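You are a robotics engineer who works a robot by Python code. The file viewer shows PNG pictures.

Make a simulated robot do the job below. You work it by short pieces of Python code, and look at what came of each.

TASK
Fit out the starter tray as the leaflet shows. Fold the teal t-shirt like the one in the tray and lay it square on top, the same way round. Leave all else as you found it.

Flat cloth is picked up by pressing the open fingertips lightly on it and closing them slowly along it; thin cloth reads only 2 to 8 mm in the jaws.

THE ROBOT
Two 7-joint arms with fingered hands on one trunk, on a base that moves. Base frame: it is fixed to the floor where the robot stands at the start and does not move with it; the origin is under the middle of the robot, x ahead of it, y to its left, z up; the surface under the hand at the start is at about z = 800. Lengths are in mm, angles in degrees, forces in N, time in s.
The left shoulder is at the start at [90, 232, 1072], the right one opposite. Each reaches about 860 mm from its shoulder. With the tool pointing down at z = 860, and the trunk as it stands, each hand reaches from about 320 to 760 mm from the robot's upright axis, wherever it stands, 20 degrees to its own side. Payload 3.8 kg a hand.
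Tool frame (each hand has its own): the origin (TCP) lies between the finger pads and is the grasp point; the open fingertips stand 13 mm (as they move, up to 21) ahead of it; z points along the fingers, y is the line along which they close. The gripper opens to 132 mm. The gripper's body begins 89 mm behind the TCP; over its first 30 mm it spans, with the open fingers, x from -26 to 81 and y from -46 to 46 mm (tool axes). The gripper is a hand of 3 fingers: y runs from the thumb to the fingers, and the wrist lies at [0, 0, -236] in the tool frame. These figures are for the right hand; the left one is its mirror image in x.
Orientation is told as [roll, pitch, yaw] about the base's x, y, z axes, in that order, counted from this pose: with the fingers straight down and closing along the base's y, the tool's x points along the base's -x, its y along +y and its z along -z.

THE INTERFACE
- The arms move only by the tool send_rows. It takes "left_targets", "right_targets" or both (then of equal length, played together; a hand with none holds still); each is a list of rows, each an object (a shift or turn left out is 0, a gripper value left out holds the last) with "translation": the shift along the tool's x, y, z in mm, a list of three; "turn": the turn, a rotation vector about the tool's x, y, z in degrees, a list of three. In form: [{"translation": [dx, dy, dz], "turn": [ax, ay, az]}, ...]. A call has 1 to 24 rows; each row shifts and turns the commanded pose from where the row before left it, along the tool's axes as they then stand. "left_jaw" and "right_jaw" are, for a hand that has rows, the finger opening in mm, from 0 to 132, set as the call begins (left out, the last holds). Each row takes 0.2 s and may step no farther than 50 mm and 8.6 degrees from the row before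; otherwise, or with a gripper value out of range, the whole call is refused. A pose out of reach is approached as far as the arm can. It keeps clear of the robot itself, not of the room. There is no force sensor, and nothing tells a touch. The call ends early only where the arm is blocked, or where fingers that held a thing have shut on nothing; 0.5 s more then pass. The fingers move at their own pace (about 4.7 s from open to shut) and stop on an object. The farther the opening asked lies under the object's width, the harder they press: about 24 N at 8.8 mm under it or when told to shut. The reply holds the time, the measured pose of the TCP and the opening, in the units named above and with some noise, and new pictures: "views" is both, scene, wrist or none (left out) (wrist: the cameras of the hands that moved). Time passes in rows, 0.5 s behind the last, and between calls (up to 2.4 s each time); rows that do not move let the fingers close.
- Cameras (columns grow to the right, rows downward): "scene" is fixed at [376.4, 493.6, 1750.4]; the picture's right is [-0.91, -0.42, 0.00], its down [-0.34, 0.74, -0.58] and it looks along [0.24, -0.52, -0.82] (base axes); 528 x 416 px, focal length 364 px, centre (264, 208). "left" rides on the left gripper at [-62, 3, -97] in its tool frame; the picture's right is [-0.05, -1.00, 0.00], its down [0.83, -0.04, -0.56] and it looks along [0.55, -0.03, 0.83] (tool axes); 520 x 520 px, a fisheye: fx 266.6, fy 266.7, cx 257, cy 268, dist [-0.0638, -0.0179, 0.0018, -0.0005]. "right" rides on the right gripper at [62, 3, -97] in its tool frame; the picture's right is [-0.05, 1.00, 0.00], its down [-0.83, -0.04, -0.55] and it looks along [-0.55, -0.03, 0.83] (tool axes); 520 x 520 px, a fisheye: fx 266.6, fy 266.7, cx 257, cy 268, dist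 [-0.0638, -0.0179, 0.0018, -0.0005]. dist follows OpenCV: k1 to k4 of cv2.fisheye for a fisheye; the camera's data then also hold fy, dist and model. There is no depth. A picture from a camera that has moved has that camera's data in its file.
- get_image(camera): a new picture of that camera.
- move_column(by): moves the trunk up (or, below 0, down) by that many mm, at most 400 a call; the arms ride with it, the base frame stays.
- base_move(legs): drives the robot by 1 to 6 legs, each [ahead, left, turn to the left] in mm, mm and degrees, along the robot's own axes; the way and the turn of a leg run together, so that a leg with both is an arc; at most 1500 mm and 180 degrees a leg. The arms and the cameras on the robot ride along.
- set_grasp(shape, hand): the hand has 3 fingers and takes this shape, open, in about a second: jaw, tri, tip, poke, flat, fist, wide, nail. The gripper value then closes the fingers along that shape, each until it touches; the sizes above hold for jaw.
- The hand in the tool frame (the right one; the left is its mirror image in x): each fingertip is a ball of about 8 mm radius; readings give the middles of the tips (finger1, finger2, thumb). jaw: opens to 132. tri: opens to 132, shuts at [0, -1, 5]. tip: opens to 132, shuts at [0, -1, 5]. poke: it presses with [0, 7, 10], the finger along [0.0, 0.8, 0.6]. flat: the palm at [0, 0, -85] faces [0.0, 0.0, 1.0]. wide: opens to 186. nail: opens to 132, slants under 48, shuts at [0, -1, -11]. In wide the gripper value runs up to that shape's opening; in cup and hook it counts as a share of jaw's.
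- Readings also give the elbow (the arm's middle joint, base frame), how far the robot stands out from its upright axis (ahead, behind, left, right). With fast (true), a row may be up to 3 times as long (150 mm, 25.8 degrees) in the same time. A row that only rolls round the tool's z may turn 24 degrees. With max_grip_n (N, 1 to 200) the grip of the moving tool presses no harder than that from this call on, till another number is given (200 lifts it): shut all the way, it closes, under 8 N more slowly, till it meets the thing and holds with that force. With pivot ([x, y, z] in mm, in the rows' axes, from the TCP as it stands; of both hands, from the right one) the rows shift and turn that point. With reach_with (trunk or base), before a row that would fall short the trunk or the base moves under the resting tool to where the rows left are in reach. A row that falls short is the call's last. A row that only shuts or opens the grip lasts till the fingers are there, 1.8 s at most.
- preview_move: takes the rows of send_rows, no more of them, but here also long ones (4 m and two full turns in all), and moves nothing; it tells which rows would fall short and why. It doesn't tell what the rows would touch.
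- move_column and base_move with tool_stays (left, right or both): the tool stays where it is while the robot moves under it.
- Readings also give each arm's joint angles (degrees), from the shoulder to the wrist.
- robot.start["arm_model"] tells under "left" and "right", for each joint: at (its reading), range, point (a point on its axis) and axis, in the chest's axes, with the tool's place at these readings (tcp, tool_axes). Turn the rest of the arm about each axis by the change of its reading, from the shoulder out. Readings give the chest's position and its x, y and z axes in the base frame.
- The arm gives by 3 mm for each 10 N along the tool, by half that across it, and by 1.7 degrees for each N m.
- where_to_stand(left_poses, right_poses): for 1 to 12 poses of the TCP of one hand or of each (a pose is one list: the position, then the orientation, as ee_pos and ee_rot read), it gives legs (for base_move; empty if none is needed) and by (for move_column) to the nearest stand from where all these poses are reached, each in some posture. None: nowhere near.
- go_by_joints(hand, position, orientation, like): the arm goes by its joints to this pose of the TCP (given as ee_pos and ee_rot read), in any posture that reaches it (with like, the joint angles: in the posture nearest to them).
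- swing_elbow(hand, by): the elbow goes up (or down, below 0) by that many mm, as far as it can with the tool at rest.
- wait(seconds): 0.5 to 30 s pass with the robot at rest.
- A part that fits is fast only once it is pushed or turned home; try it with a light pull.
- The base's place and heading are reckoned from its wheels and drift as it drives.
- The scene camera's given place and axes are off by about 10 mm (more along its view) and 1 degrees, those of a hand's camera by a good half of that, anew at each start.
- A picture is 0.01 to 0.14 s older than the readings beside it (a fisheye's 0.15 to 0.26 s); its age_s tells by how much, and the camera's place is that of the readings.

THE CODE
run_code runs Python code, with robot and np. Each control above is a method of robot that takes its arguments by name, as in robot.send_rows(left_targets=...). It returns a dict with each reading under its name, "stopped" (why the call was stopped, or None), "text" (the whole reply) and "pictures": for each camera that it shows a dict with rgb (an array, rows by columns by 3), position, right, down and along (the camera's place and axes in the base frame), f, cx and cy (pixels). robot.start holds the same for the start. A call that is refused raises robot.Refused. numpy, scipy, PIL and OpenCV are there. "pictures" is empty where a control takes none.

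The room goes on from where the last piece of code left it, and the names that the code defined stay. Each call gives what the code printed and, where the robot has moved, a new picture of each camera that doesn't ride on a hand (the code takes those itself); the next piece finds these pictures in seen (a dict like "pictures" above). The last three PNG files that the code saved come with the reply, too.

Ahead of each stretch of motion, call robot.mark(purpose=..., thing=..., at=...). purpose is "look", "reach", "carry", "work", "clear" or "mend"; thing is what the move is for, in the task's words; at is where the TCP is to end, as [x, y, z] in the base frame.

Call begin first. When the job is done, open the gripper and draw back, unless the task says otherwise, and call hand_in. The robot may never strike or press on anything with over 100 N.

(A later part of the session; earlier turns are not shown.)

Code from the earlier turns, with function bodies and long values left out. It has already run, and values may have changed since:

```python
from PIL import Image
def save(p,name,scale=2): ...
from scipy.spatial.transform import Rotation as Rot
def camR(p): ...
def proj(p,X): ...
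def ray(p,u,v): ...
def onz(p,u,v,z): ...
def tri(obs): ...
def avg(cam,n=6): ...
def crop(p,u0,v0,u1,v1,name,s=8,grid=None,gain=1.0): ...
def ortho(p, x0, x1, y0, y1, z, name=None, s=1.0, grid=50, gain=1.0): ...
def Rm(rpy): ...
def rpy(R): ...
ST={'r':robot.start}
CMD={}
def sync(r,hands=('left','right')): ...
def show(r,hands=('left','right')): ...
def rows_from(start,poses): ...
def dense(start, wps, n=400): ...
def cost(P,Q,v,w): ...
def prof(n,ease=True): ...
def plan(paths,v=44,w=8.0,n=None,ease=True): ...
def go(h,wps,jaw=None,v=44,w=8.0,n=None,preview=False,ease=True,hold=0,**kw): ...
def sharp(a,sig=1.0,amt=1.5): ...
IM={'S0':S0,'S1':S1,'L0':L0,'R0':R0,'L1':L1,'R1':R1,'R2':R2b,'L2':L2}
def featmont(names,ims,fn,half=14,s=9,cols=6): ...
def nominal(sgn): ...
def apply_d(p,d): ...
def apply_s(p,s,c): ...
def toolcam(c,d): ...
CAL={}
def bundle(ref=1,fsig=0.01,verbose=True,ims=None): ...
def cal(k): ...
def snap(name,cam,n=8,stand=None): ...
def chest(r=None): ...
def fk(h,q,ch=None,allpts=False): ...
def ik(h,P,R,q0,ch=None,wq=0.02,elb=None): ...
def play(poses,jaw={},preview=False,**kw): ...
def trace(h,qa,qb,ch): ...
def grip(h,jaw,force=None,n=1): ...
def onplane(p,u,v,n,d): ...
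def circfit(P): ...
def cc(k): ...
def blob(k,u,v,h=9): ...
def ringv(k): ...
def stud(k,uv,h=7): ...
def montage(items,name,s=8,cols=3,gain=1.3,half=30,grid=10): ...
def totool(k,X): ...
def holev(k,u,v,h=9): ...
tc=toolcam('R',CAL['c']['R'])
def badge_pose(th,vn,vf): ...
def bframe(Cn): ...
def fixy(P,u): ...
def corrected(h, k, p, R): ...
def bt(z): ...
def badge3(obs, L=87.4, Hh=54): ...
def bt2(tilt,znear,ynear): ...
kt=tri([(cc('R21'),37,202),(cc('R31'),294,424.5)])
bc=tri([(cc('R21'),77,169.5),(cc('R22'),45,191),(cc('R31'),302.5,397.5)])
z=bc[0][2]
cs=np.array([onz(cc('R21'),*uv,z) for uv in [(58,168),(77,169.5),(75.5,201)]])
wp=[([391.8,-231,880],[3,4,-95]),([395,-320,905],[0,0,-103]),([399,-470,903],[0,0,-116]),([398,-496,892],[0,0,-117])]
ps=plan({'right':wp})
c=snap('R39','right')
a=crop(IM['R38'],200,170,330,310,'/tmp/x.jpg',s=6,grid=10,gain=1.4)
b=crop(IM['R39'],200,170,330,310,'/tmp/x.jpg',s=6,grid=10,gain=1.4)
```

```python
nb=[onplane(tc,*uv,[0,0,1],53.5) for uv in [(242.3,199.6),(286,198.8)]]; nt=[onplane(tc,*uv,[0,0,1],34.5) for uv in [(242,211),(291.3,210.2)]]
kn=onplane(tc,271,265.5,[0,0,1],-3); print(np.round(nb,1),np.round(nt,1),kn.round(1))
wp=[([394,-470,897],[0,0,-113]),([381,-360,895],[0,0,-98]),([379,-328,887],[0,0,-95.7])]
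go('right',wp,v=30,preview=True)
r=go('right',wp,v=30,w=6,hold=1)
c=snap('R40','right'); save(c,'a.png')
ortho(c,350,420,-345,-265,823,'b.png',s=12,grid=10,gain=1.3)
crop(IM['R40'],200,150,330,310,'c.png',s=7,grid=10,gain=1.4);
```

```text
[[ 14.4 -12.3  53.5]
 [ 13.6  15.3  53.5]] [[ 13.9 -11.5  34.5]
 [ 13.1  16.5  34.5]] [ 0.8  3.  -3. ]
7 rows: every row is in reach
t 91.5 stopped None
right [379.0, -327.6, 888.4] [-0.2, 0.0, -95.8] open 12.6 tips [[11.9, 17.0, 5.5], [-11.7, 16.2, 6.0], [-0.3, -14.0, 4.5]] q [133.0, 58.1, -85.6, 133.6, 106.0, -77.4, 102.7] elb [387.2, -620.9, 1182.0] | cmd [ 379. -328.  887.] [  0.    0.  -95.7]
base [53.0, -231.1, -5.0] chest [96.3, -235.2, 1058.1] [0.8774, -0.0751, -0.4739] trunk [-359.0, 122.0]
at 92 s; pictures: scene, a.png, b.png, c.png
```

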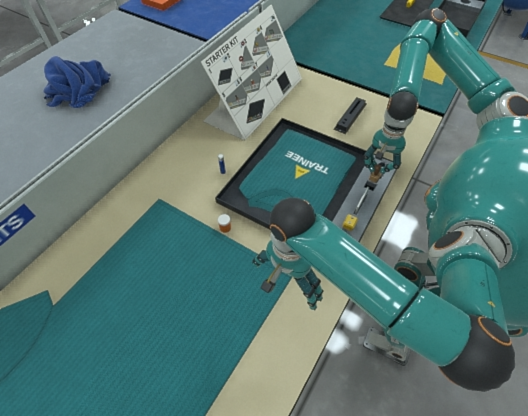

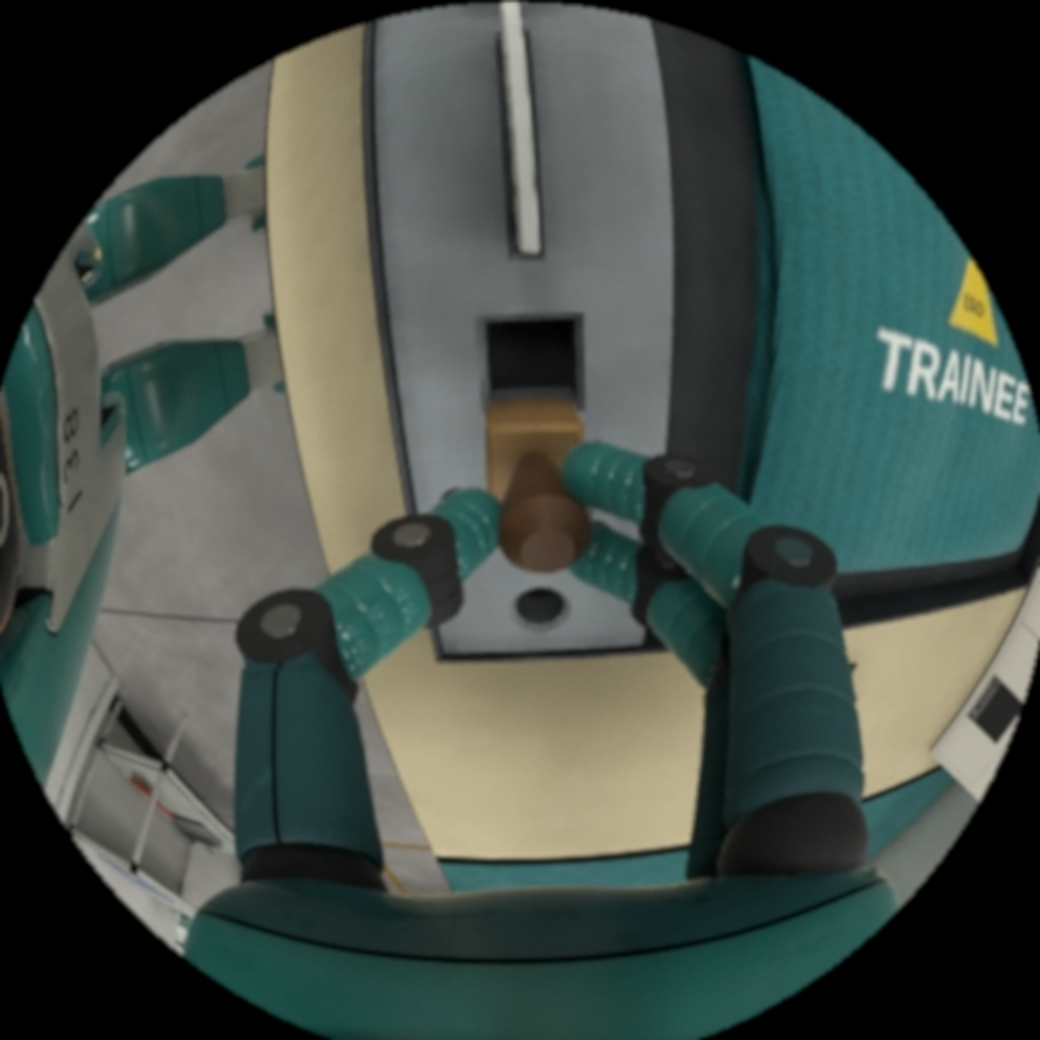

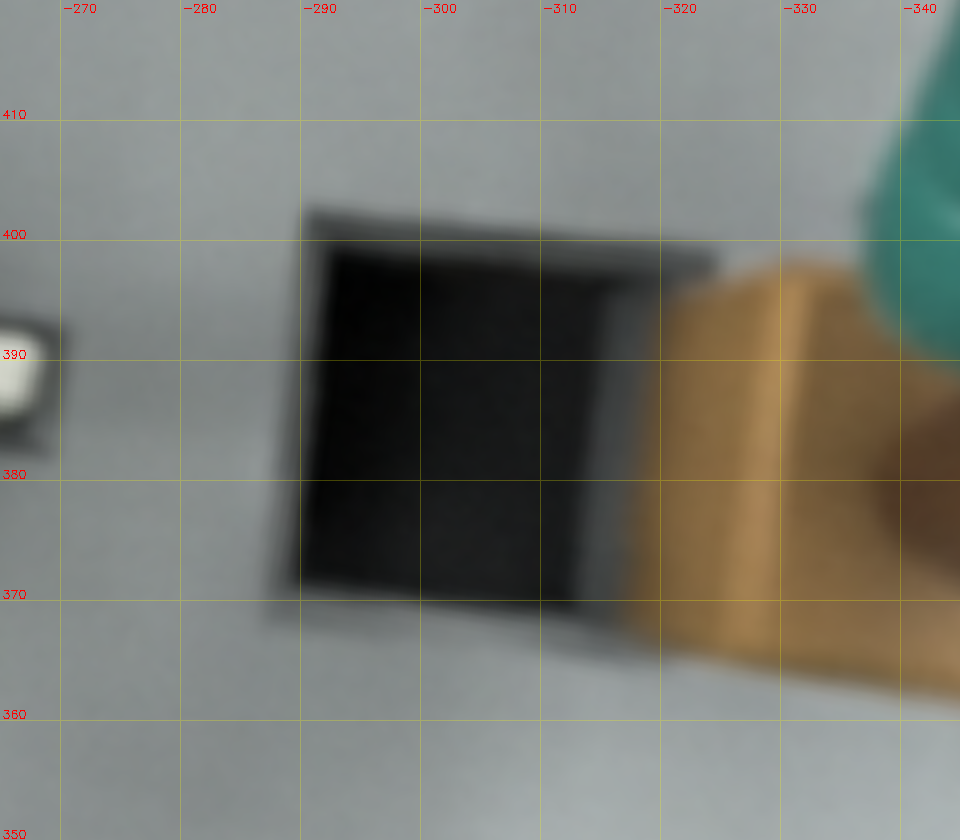

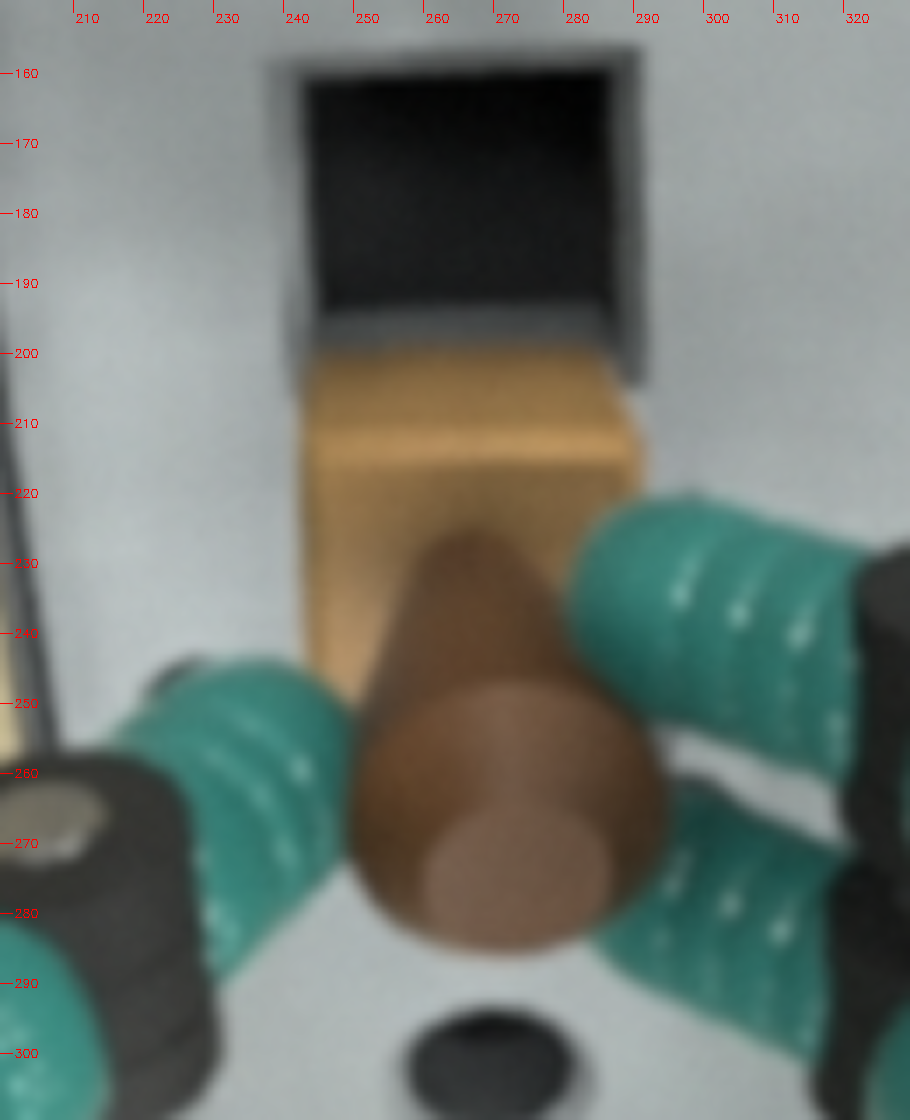

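```python
def frame(zax,xax):
    z=np.array(zax,float); z/=np.linalg.norm(z); x=np.array(xax,float); x-=z*(x@z); x/=np.linalg.norm(x); return np.array([x,np.cross(z,x),z]).T
B=frame([0,-0.025,1],[1,0.028,0]); o=np.array([0.2,1.3,54.5])
Rb=Rm([0,0,-95.8])@B.T; print(rpy(Rb))
def bt(z): return corrected('right','R40',np.r_[383.5,-305.9,z]-Rb@o,Rb)
wp=[bt(830),bt(826),bt(820),bt(812)]; wend=bt(800); print(wp[-1][0])
ps=plan({'right':wp[:2]},v=8,w=2,ease=True)['right']+[bt(823),bt(820),bt(816),bt(812),bt(812)]
r=play({'right':ps}); show(r,['right'])
c=snap('R41','right')
a=crop(IM['R40'],200,150,330,310,'/tmp/x.jpg',s=6,grid=10,gain=1.4); b=crop(IM['R41'],200,150,330,310,'/tmp/x.jpg',s=6,grid=10,gain=1.4); Image.fromarray(np.hstack([a,b])).save('a.png')
```

```text
[  1.43209618   0.         -94.19663794]
[ 380.83083224 -306.30468373  865.05048688]
t 93.6 stopped None
right [380.4, -306.4, 866.2] [1.8, 0.0, -94.0] open 12.0 tips [[11.9, 17.0, 5.5], [-11.9, 15.9, 4.8], [0.4, -14.8, 4.8]] q [132.7, 52.6, -88.2, 133.1, 100.5, -75.0, 106.1] elb [403.0, -594.1, 1175.9] | cmd [ 380.8 -306.3  865.1] [  1.6  -0.  -94.1]
base [53.1, -231.1, -5.0] chest [96.4, -235.0, 1058.1] [0.8773, -0.0751, -0.4741] trunk [-359.0, 122.0]
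at 94 s; pictures: scene, a.png
```

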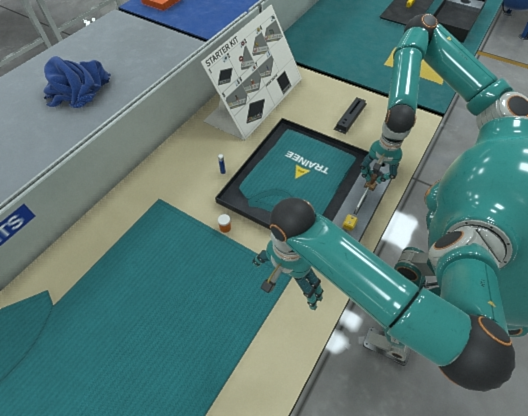

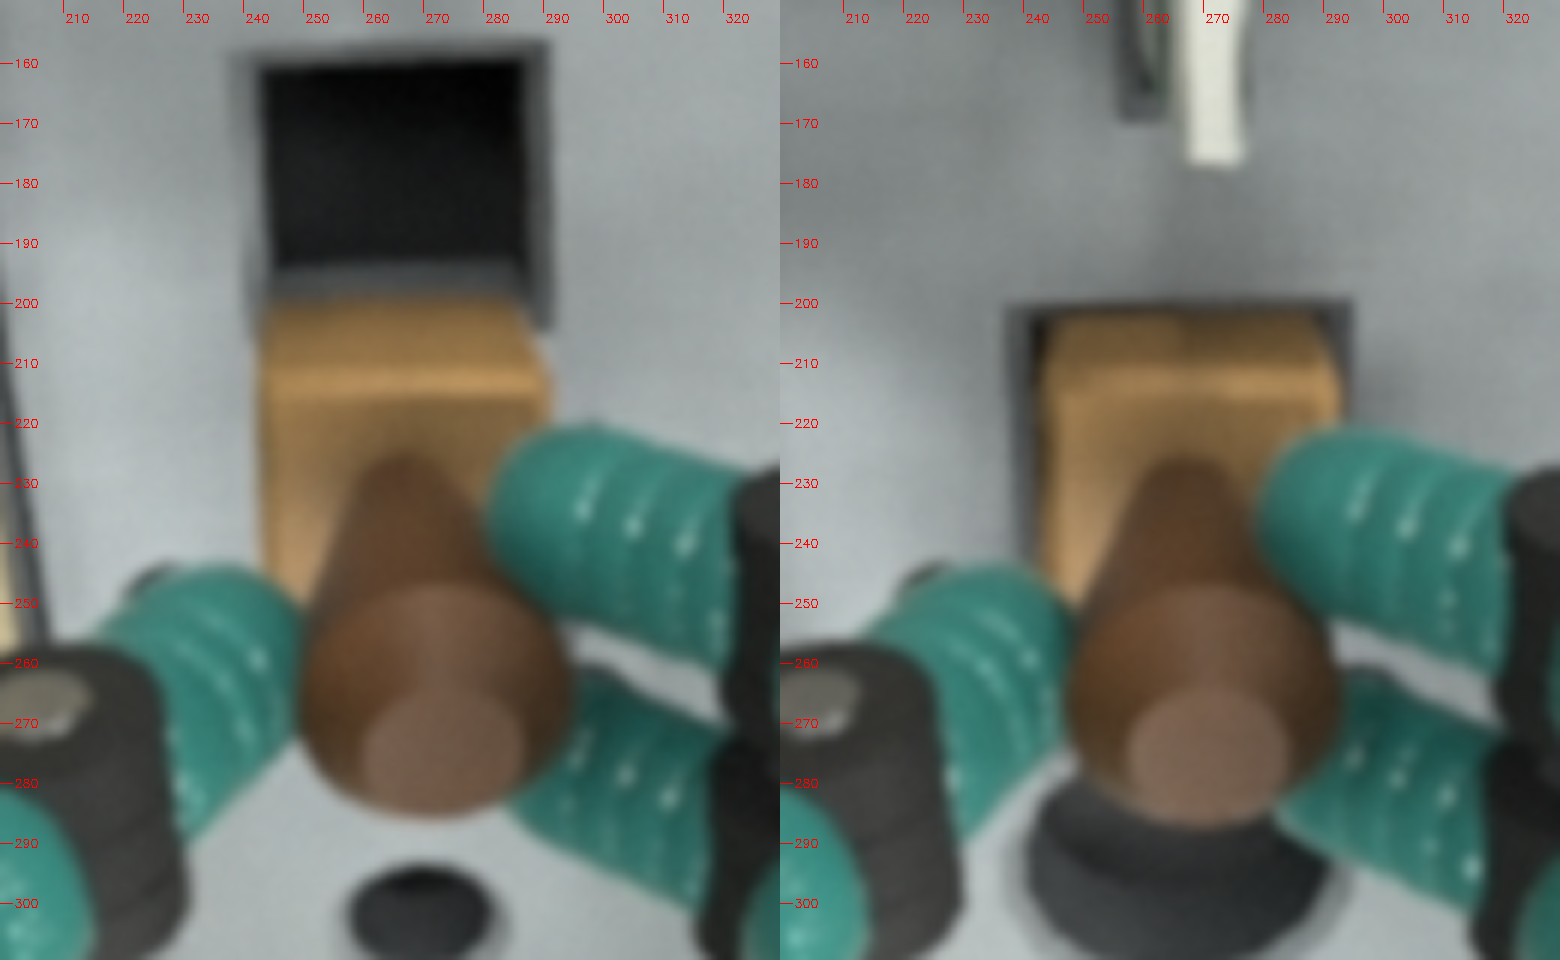

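```python
robot.mark(purpose='work',thing='stamp, pressed home',at=[381.6,-306.3,858])
p=CMD['right'][0]+[0.8,0,-11.5]
r=go('right',[(p,None)],n=4,ease=False,hold=1,max_grip_n=9)
c=snap('R42','right')
a=crop(IM['R41'],200,150,330,310,'/tmp/x.jpg',s=6,grid=10,gain=1.4); b=crop(IM['R42'],200,150,330,310,'/tmp/x.jpg',s=6,grid=10,gain=1.4); Image.fromarray(np.hstack([a,b])).save('a.png')
```

```text
t 94.8 stopped None
right [380.9, -306.1, 855.9] [1.9, 0.0, -94.0] open 12.0 tips [[12.4, 14.8, 5.0], [-11.8, 14.9, 5.0], [0.3, -13.7, 3.4]] q [131.5, 52.0, -89.1, 133.2, 98.5, -74.5, 106.7] elb [405.9, -593.1, 1168.9] | cmd [ 381.6 -306.3  853.6] [  1.6  -0.  -94.1]
base [53.0, -231.1, -5.0] chest [96.3, -235.1, 1058.1] [0.8774, -0.0751, -0.4739] trunk [-359.0, 122.0]
at 95 s; pictures: scene, a.png
```

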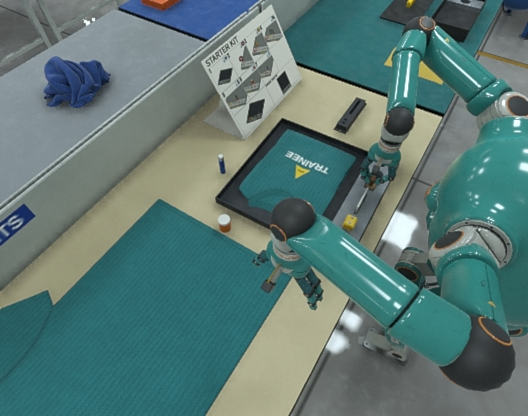

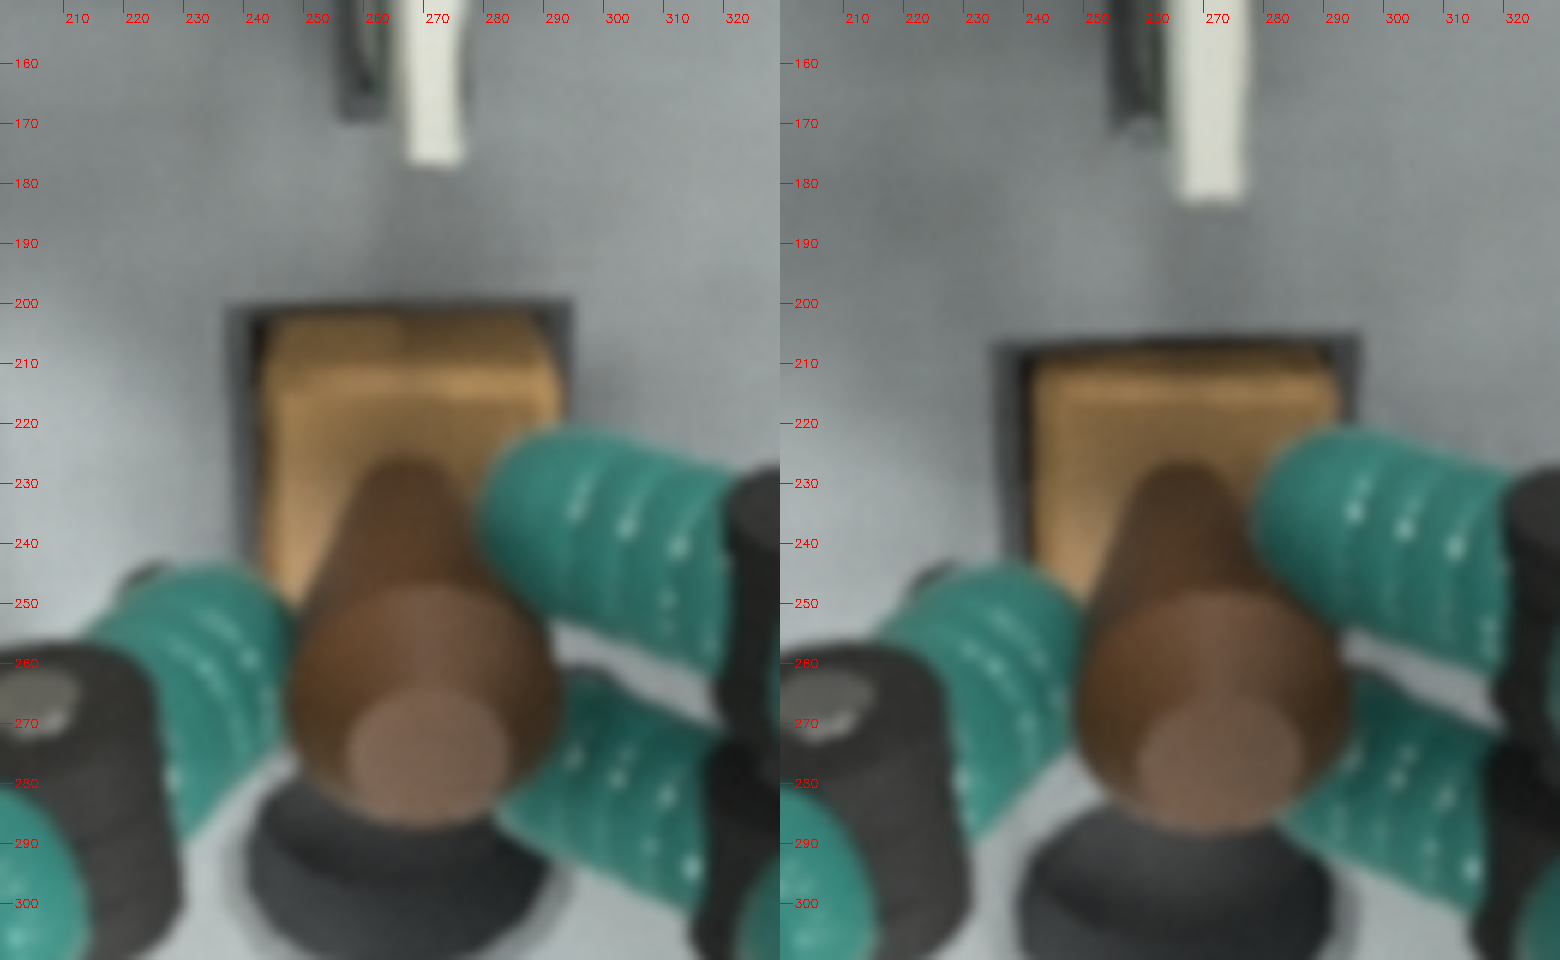

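```python
p=CMD['right'][0]+[0,0,-3]
r=go('right',[(p,None)],n=1,ease=False,hold=2)
c=snap('R43','right')
a=crop(IM['R42'],200,150,330,310,'/tmp/x.jpg',s=6,grid=10,gain=1.4); b=crop(IM['R43'],200,150,330,310,'/tmp/x.jpg',s=6,grid=10,gain=1.4); Image.fromarray(np.hstack([a,b])).save('a.png')
cS=cal('S1')
print('bottle',onz(cS,224.3,226.7,800),tri([(cS,223.5,219),(cc('R12'),516,291)]))
print('stick',onz(cS,222.6,171.5,800),tri([(cS,220.2,155.6),(cc('R8'),455.5,370)]))
Bp=[751,15,850,0,0,-95]; Sp=[862,-178,868,0,0,-95]
for ps_ in ([Bp,[380,-361,855,0,0,-95]],[Sp,[374,-412,872,0,0,-95]],[Bp,Sp,[380,-361,855,0,0,-95],[374,-412,872,0,0,-95]]):
    print(robot.where_to_stand(right_poses=ps_)['text'].replace('\n',' '))
```

```text
t 95.4 stopped None
right [380.7, -306.3, 852.6] [1.8, 0.0, -93.9] open 11.7 tips [[12.5, 14.2, 4.3], [-11.8, 14.9, 5.0], [-0.3, -13.1, 4.3]] q [131.2, 51.8, -89.4, 133.3, 98.0, -74.3, 106.9] elb [407.0, -591.8, 1166.9] | cmd [ 381.6 -306.3  850.6] [  1.6  -0.  -94.1]
base [53.0, -231.1, -5.0] chest [96.2, -235.1, 1058.1] [0.8774, -0.0751, -0.4739] trunk [-359.0, 122.0]
bottle [737.07344062  19.7519894  800.        ] (array([736.86853542,  15.33890123, 843.25451887]), [array([ 0.2, -1.2]), array([ 0.3, -2.6])])
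stick [ 848.37736663 -169.04191957  800.        ] (array([ 853.07293119, -173.69378841,  876.46640829]), [array([-0.6, -1.1]), array([ 0.7, -2.2])])
legs: [[150.0, 450.0, 0.0]] by: 0.0
legs: [[75.0, 150.0, 0.0], [0.0, 0.0, 60.0]] by: 0.0
legs: [[75.0, 225.0, 0.0], [0.0, 0.0, 60.0]] by: 0.0
at 95 s; pictures: scene, a.png
```

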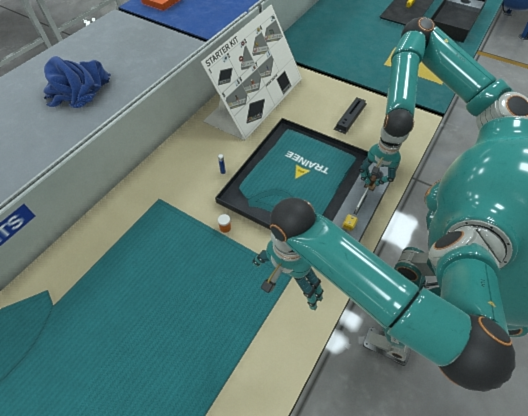

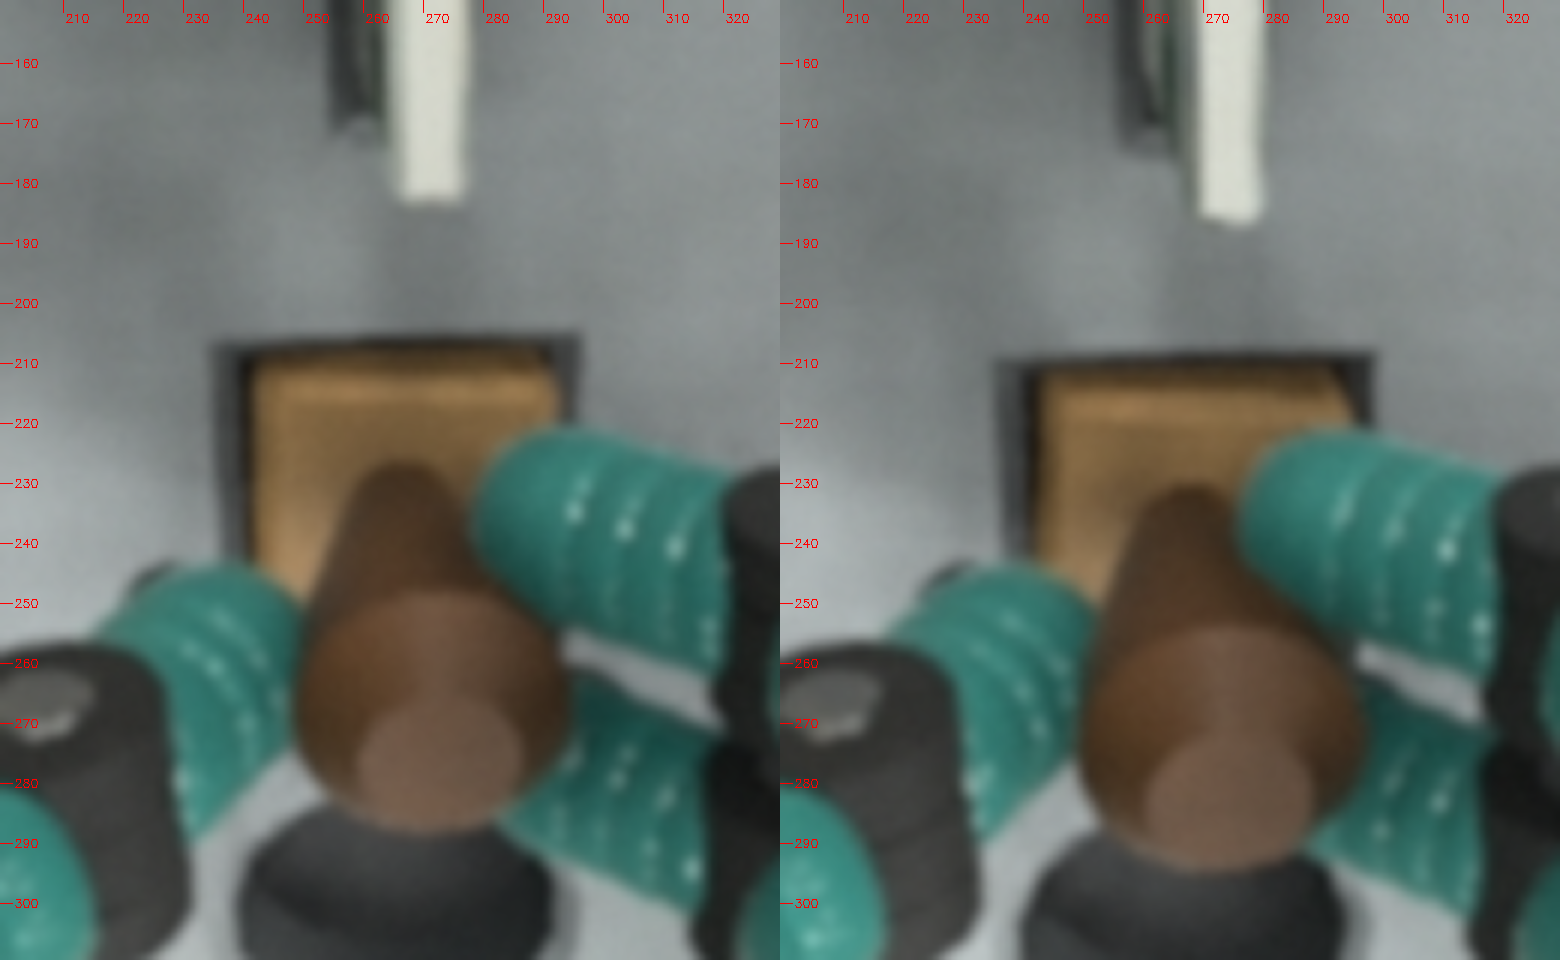

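```python
crop(IM['S2'],340,150,528,416,'a.png',s=4,grid=20,gain=1.2)
montage([(IM['R12'],85,200),(IM['R40'],80,170),(IM['L2'],130,320),(IM['L0'],256,350)],'b.png',s=4,half=95,gain=1.3,grid=20,cols=2);
```

```text
at 95 s; pictures: a.png, b.png
```

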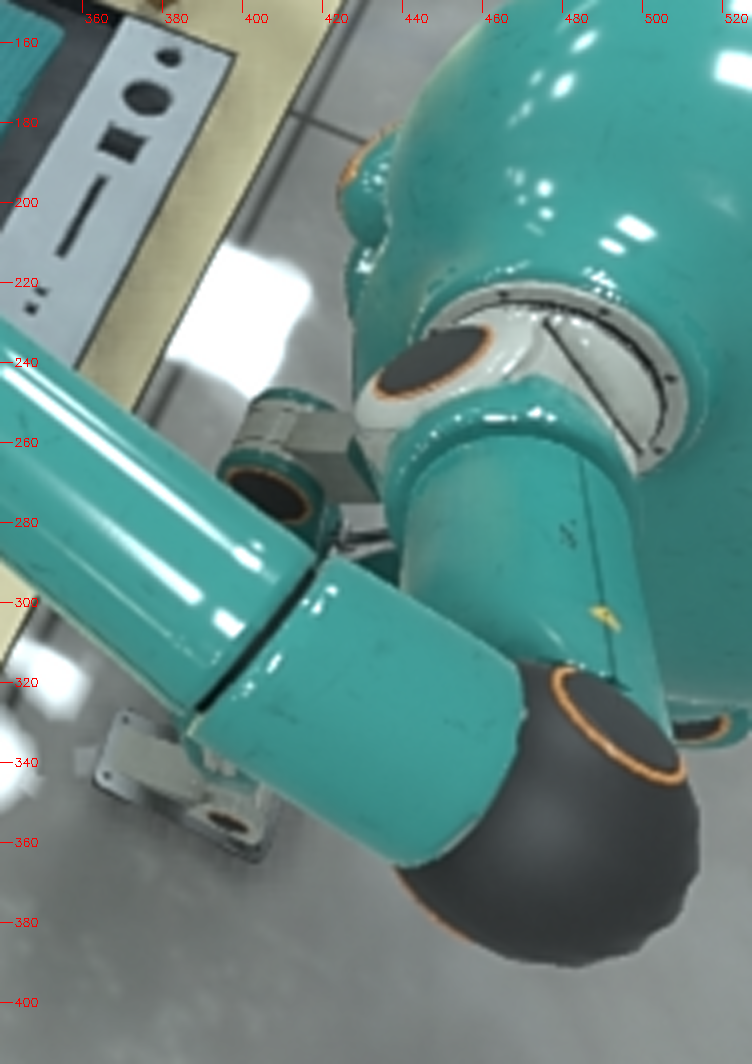

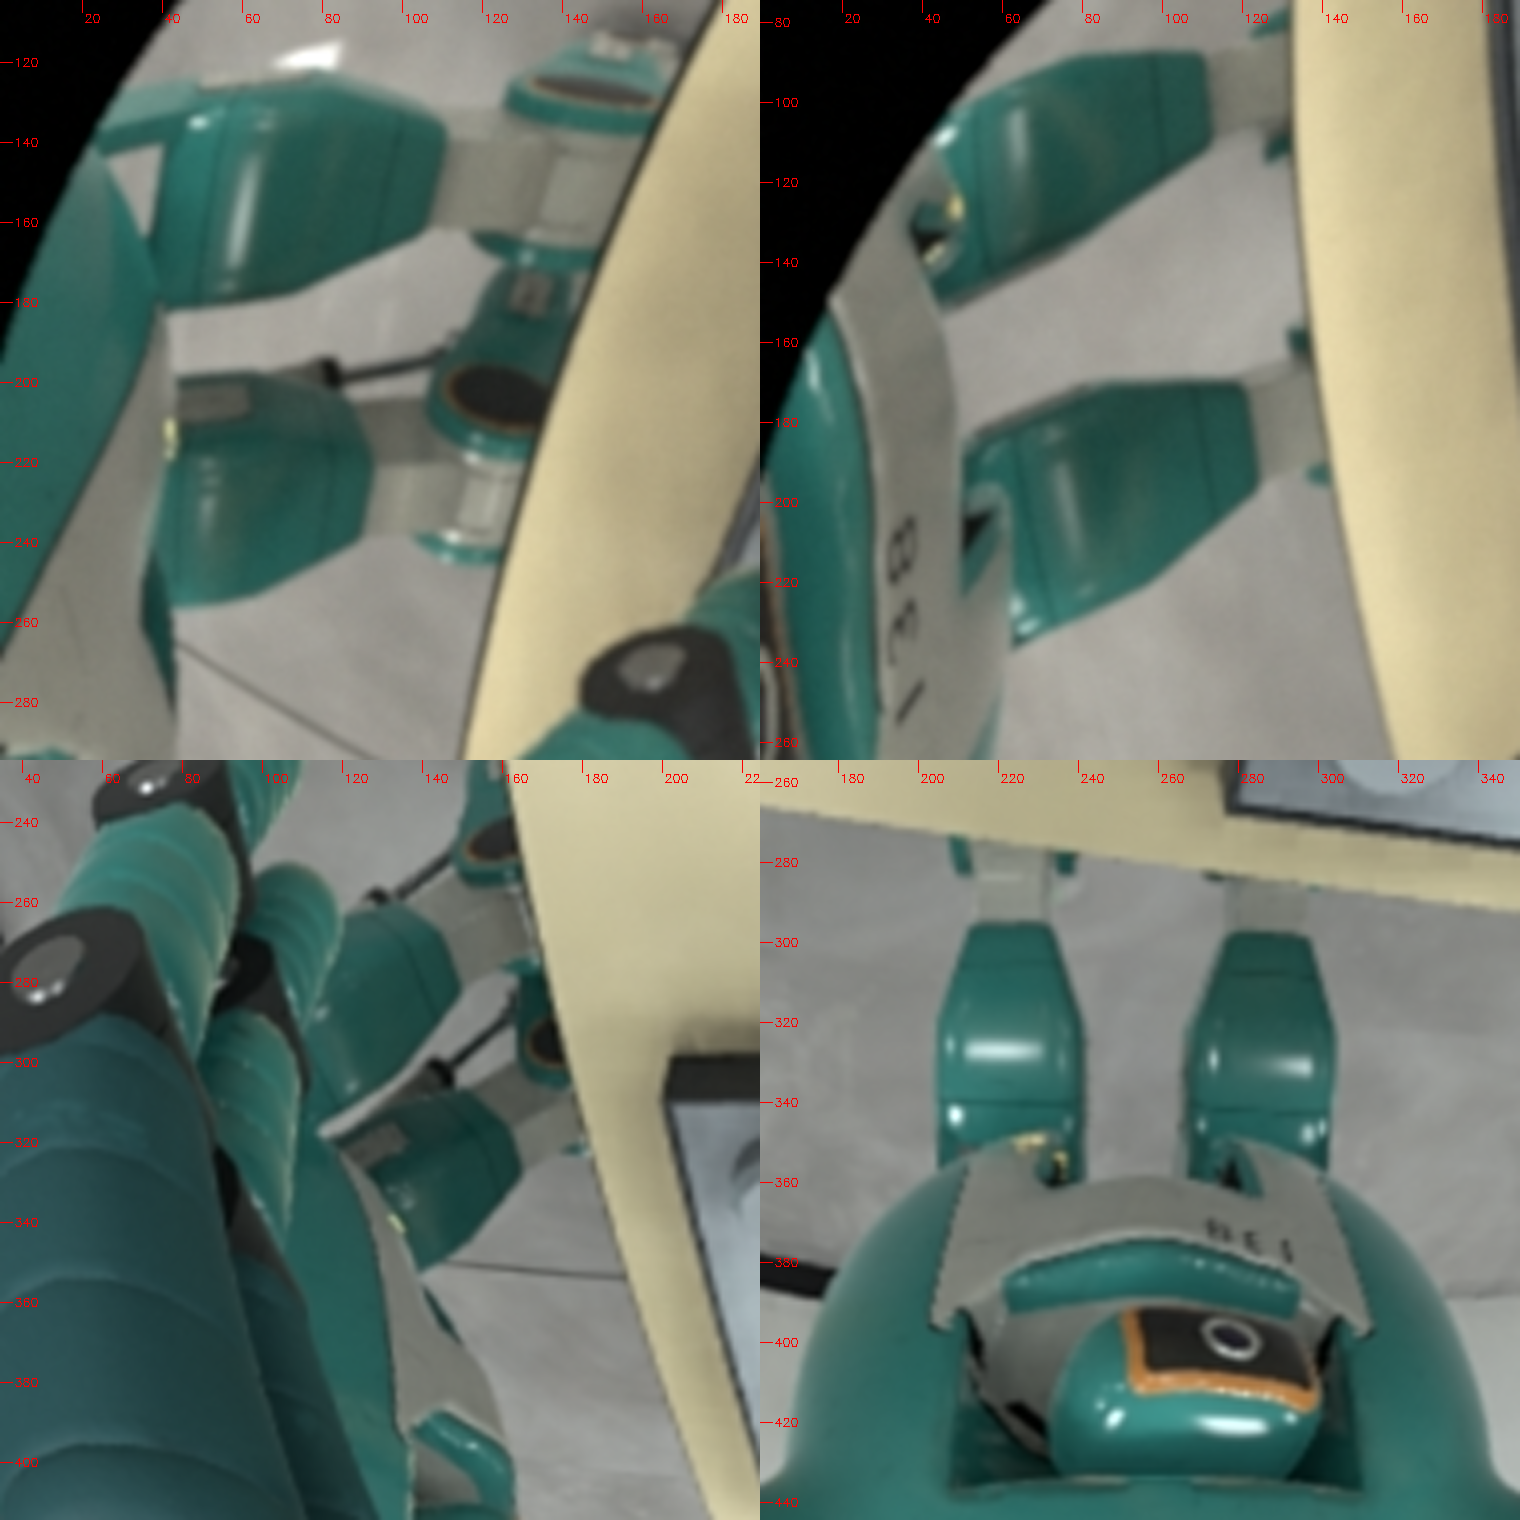

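```python
def torobot(X,b=(53,-231.1,-5.0)):
    return Rot.from_euler('z',-b[2],degrees=True).apply(np.array(X)-[b[0],b[1],0])
cS=apply_d(IM['S2'],CAL['c']['S'])
X,e=tri([(cS,406.5,273.3),(cc('R12'),124,204)]); print('knee',torobot(X).round(),e)
X,e=tri([(cc('R12'),42,213),(cc('R40'),48,126),(cc('L2'),133,340)]); print('belly mark',torobot(X).round(),e)
X0=torobot(cc('L0')['position'],(-1.7,-1.3,0)); L0r=dict(cc('L0')); L0r['position']=X0
def robcam(k):
    p=dict(cc(k)); Z=Rot.from_euler('z',5.0,degrees=True); p['position']=torobot(p['position'])
    for n in ('right','down','along'): p[n]=Z.apply(p[n])
    return p
X,e=tri([(L0r,283,374.5),(robcam('R40'),35.5,229)]); print('138',X.round(),e)
X,e=tri([(L0r,278,399.5),(robcam('R31'),49,374)]); print('lens',X.round(),e)
print('toe',torobot(onz(cS,363,343,20)).round())
for uv in ((300,364),(363,262),(400,197),(425,150)): print('edge',onz(cS,*uv,800).round())
for k,uv in (('R40',(133,100)),('R40',(139,180)),('R12',(148,173)),('R24',(127,80)),('L2',(148.5,120)),('L2',(163,240))): print(k,onz(cc(k),*uv,800).round())
```

```text
knee [ 85. -58. 405.] [array([-0. , -0.1]), array([ 0. , -0.2])]
belly mark [ 70.  64. 737.] [array([-1.5,  0.4]), array([ 0.7, -0.4]), array([ 0.4, -0.4])]
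138 [146. -41. 853.] [array([0.6, 0.7]), array([ 0.7, -2. ])]
lens [184. -23. 925.] [array([ 0.1, -0.6]), array([-0.8,  0.8])]
toe [ 97. 146.  20.]
edge [382. 283. 800.]
edge [323. -46. 800.]
edge [ 283. -318.  800.]
edge [ 253. -558.  800.]
R40 [ 295. -220.  800.]
R40 [ 284. -289.  800.]
R12 [315. -59. 800.]
R24 [318. -36. 800.]
L2 [351. 267. 800.]
L2 [331.  99. 800.]
at 95 s; pictures: none, as the robot has not moved
```

```python
TA=np.radians(6.8); EW=np.array([np.cos(TA),-np.sin(TA),0]); EU=np.array([np.sin(TA),np.cos(TA),0]); T0=np.array([322.,0,0])
def T(u,w,z=0): return T0+u*EU+w*EW+np.array([0,0,z])
def UW(X): X=np.array(X,float); d=np.r_[X[:2],0]-T0; return np.array([d@EU,d@EW])
def rel(stand,p,R):
    # pose at a future stand -> the same pose relative to the robot at the present stand
    b=ST['r']['robot x, y, heading']; Z=Rot.from_euler('z',b[2]-stand[2],degrees=True).as_matrix()
    R=R if np.shape(R)==(3,3) else Rm(R)
    return Z@(np.array(p,float)-[stand[0],stand[1],0])+[b[0],b[1],0],Z@R
def prev_at(stand,h,seq,start=None):
    poses=[rel(stand,*s) for s in seq]
    r=robot.preview_move(**{h+'_targets':rows_from(CMD[h],poses)}); print(r['text'].split('\n'+h+' fingertips')[0])
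    q=np.array(ST['r'][h+'_joint angles']); out=[]
    for p,R in poses:
        q,e=ik(h,p,R,q,elb=1150,wq=0.05); out.append((q.round(),round(e,1)))
    return out
for ub in (110,170):
    s=T(ub,-165); stand=(s[0],s[1],-6.8); print(ub,np.round(stand))
    seq=[([737,18,900],[0,0,-95]),([737,18,840],[0,0,-95]),([737,18,900],[0,0,-95]),([560,-250,930],[0,0,-95]),([380,-361,900],[0,0,-95]),([380,-361,845],[0,0,-95]),([380,-361,930],[0,0,-95]),
         ([850,-171,930],[0,-8,-7]),([850,-171,865],[0,-8,-7]),([850,-171,930],[0,-8,-7]),([600,-350,940],[0,-8,-7]),([374,-412,920],[0,-8,-7]),([374,-412,868],[0,-8,-7])]
    for o in prev_at(stand,'right',seq): print(o)
```

```text
110 [171. 129.  -7.]
right hand would fall short: row 12, 13 (row 12: joint 2 at its end (1 is at the shoulder); short by 16.0 mm and 0.0 degrees; another posture of the arm reaches the last pose; with reach_with the robot looks for a place from which the rows are in reach)
(array([129.,  43., -88.,  76., 106., -86.,  58.]), 0.1)
(array([129.,  42., -99.,  78., 109., -75.,  57.]), 0.0)
(array([130.,  43., -91.,  76., 108., -85.,  57.]), 0.0)
(array([126., 100., -86., 119., 108., -90.,  44.]), 0.1)
(array([117., 142., -88., 134., 106., -87.,  16.]), 0.1)
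(array([114., 140., -97., 136.,  98., -76.,  17.]), 0.0)
(array([117., 142., -82., 133., 110., -91.,  16.]), 0.0)
(array([127.,  48., -90.,  46., 103., -86., -65.]), 0.3)
(array([ 126.,   48., -104.,   50.,  112.,  -74.,  -64.]), 0.0)
(array([ 130.,   48., -100.,   46.,  111.,  -82.,  -66.]), 0.0)
(array([132., 106., -96., 106., 103., -84., -63.]), 0.1)
(array([123., 146., -90., 126., 104., -88., -83.]), 13.7)
(array([102., 146., -91., 129., 105., -66., -86.]), 9.9)
170 [178. 188.  -7.]
right hand would fall short: row 12, 13 (row 12: joint 2 at its end (1 is at the shoulder); short by 11.0 mm and 0.0 degrees; another posture of the arm reaches the last pose; with reach_with the robot looks for a place from which the rows are in reach)
(array([127.,  52., -88.,  82., 106., -86.,  55.]), 0.1)
(array([128.,  51., -99.,  84., 107., -75.,  55.]), 0.0)
(array([129.,  52., -90.,  82., 107., -85.,  54.]), 0.0)
(array([127., 106., -90., 114., 107., -90.,  33.]), 0.0)
(array([117., 143., -91., 124., 105., -87.,   4.]), 0.0)
(array([ 113.,  142., -100.,  126.,  100.,  -76.,    4.]), 0.0)
(array([116., 143., -85., 122., 108., -91.,   3.]), 0.0)
(array([125.,  53., -90.,  45., 104., -86., -71.]), 0.3)
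(array([ 125.,   53., -105.,   49.,  113.,  -74.,  -71.]), 0.0)
(array([ 130.,   53., -102.,   45.,  112.,  -82.,  -72.]), 0.0)
(array([132., 109., -99.,  98., 103., -85., -74.]), 0.1)
(array([116., 146., -90., 115., 106., -84., -96.]), 9.6)
(array([ 98., 146., -93., 118., 110., -63., -99.]), 3.2)
at 95 s; pictures: scene
```

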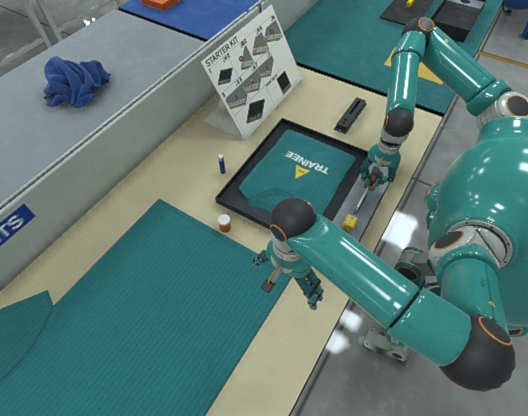

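```python
def chest_at(stand,dz=0):
    Z=Rot.from_euler('z',stand[2],degrees=True).as_matrix()
    pit=28.3-dz*0.067
    return np.array([stand[0],stand[1],0])+Z@np.array([44-dz*0.17,0,1058+dz*0.95]),Z@Rot.from_euler('y',pit,degrees=True).as_matrix()
qr=np.array([126.,70,-88,95,104,-84,20])
for d,ub,hd in ((185,60,-6.8),(200,100,-6.8),(200,160,-6.8),(185,200,-6.8),(185,260,-6.8),(200,60,3),(215,100,8),(200,200,-17),(185,280,-17),(180,300,-27)):
    s=T(ub,-d); stand=(s[0],s[1],hd); ch=chest_at(stand); o=[]
    for p,R in (([737,18,840],[0,0,-95]),([380,-361,880],[0,0,-95]),([850,-171,865],[0,0,-95]),([850,-171,865],[0,-10,-7]),([374,-412,900],[0,0,-95])):
        q,e=ik('right',np.array(p),Rm(R),qr,ch,elb=1140,wq=0.02); o.append((int(q[1]),int(q[3]),round(e)))
    print(d,ub,hd,o)
```

```text
185 60 -6.8 [(30, 63, 0), (133, 140, 0), (25, 11, 16), (37, 40, 0), (137, 131, 0)]
200 100 -6.8 [(35, 64, 0), (133, 132, 0), (29, 11, 25), (36, 30, 0), (136, 123, 0)]
200 160 -6.8 [(44, 71, 0), (136, 122, 0), (34, 11, 25), (41, 30, 0), (136, 111, 0)]
185 200 -6.8 [(52, 79, 0), (139, 116, 0), (37, 11, 16), (50, 39, 0), (137, 105, 0)]
185 260 -6.8 [(60, 82, 0), (137, 104, 0), (42, 11, 24), (51, 31, 0), (134, 91, 0)]
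200 60 3 [(46, 74, 0), (145, 139, 13), (41, 25, 0), (56, 55, 0), (145, 128, 26)]
215 100 8 [(59, 82, 0), (145, 127, 45), (53, 31, 0), (67, 57, 0), (145, 114, 51)]
200 200 -17 [(30, 56, 0), (118, 111, 0), (26, 10, 60), (26, 11, 28), (118, 100, 0)]
185 280 -17 [(44, 67, 0), (119, 97, 0), (32, 10, 57), (33, 11, 26), (116, 83, 0)]
180 300 -27 [(27, 50, 0), (102, 87, 0), (23, 10, 89), (24, 10, 58), (99, 72, 0)]
at 95 s; pictures: none, as the robot has not moved
```

```python
robot.mark(purpose='clear',thing='stamp',at=[400,-306,915])
r=grip('right',42,200)
r=go('right',[([381.6,-306.3,885],[0,0,-94]),([420,-306,925],[0,0,-94])],jaw=56,v=30)
c=snap('R44','right'); save(c,'a.png')
def legs_to(stand):
    b=ST['r']['robot x, y, heading']; d=Rot.from_euler('z',-b[2],degrees=True).apply([stand[0]-b[0],stand[1]-b[1],0]); turn=stand[2]-b[2]
    d=Rot.from_euler('z',-turn/2,degrees=True).apply(d)
    return [float(d[0]),float(d[1]),float(turn)]
s=T(170,-183); stand=(s[0],s[1],-6.8); lg=legs_to(stand); print(stand,lg)
robot.mark(purpose='reach',thing='orange bottle',at=[737,18,840])
r=robot.base_move(legs=[lg]); ST['r']=r; sync(r); show(r); CURSTAND=2
print({k:v for k,v in r.items() if k not in robot.start})
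c=snap('R45','right'); save(c,'b.png')
c=snap('L6','left'); save(c,'c.png')
```

```text
t 96.8 stopped None
right [380.8, -306.1, 851.1] [1.8, 0.0, -94.0] open 41.1 tips [[11.8, 29.1, 6.1], [-12.0, 28.8, 4.8], [0.1, -30.0, 3.4]] q [131.0, 51.7, -89.5, 133.3, 97.7, -74.2, 107.0] elb [407.1, -591.9, 1166.2] | cmd [ 381.6 -306.3  850.6] [  1.6  -0.  -94.1]
base [53.0, -231.1, -5.0] chest [96.4, -235.0, 1058.1] [0.8773, -0.0751, -0.474] trunk [-359.0, 122.0]
t 98.2 stopped None
right [419.7, -306.1, 926.0] [0.1, 0.1, -93.9] open 54.9 tips [[11.6, 34.9, 5.6], [-11.2, 34.2, 5.0], [-0.5, -37.0, 3.9]] q [136.3, 55.1, -83.9, 122.4, 111.1, -81.3, 93.7] elb [389.9, -602.0, 1196.1] | cmd [ 420. -306.  925.] [  0.   0. -94.]
base [53.0, -231.1, -5.0] chest [96.4, -235.0, 1058.0] [0.8772, -0.0751, -0.4741] trunk [-359.0, 122.0]
(160.4159866286089, 190.47206257820096, -6.8) [63.51252275185275, 430.3804800214939, -1.7999999999999998]
t 102.7 stopped None
left [588.8, 598.2, 1020.9] [0.0, 0.0, 78.4] open 132.0 tips [[-11.4, 73.8, 4.7], [11.8, 73.9, 5.2], [0.2, -75.5, 3.9]] q [60.0, 129.8, -24.3, 105.5, -54.1, 90.9, 9.1] elb [302.0, 682.0, 1234.0] | cmd [ 588.8  598.2 1020.9] [ 0.   0.  78.4]
right [524.1, 103.8, 925.9] [0.2, 0.1, -95.6] open 54.9 tips [[11.6, 34.9, 5.6], [-11.2, 34.2, 5.0], [-0.5, -37.0, 3.9]] q [136.3, 55.1, -83.9, 122.5, 111.0, -81.3, 93.8] elb [486.0, -190.9, 1195.9] | cmd [524.1 103.8 925.9] [  0.2   0.1 -95.6]
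base [155.6, 187.8, -6.5] chest [202.8, 184.3, 1057.8] [0.8748, -0.1001, -0.4741] trunk [-359.0, 123.0]
{}
at 103 s; pictures: scene, a.png, b.png, c.png
```

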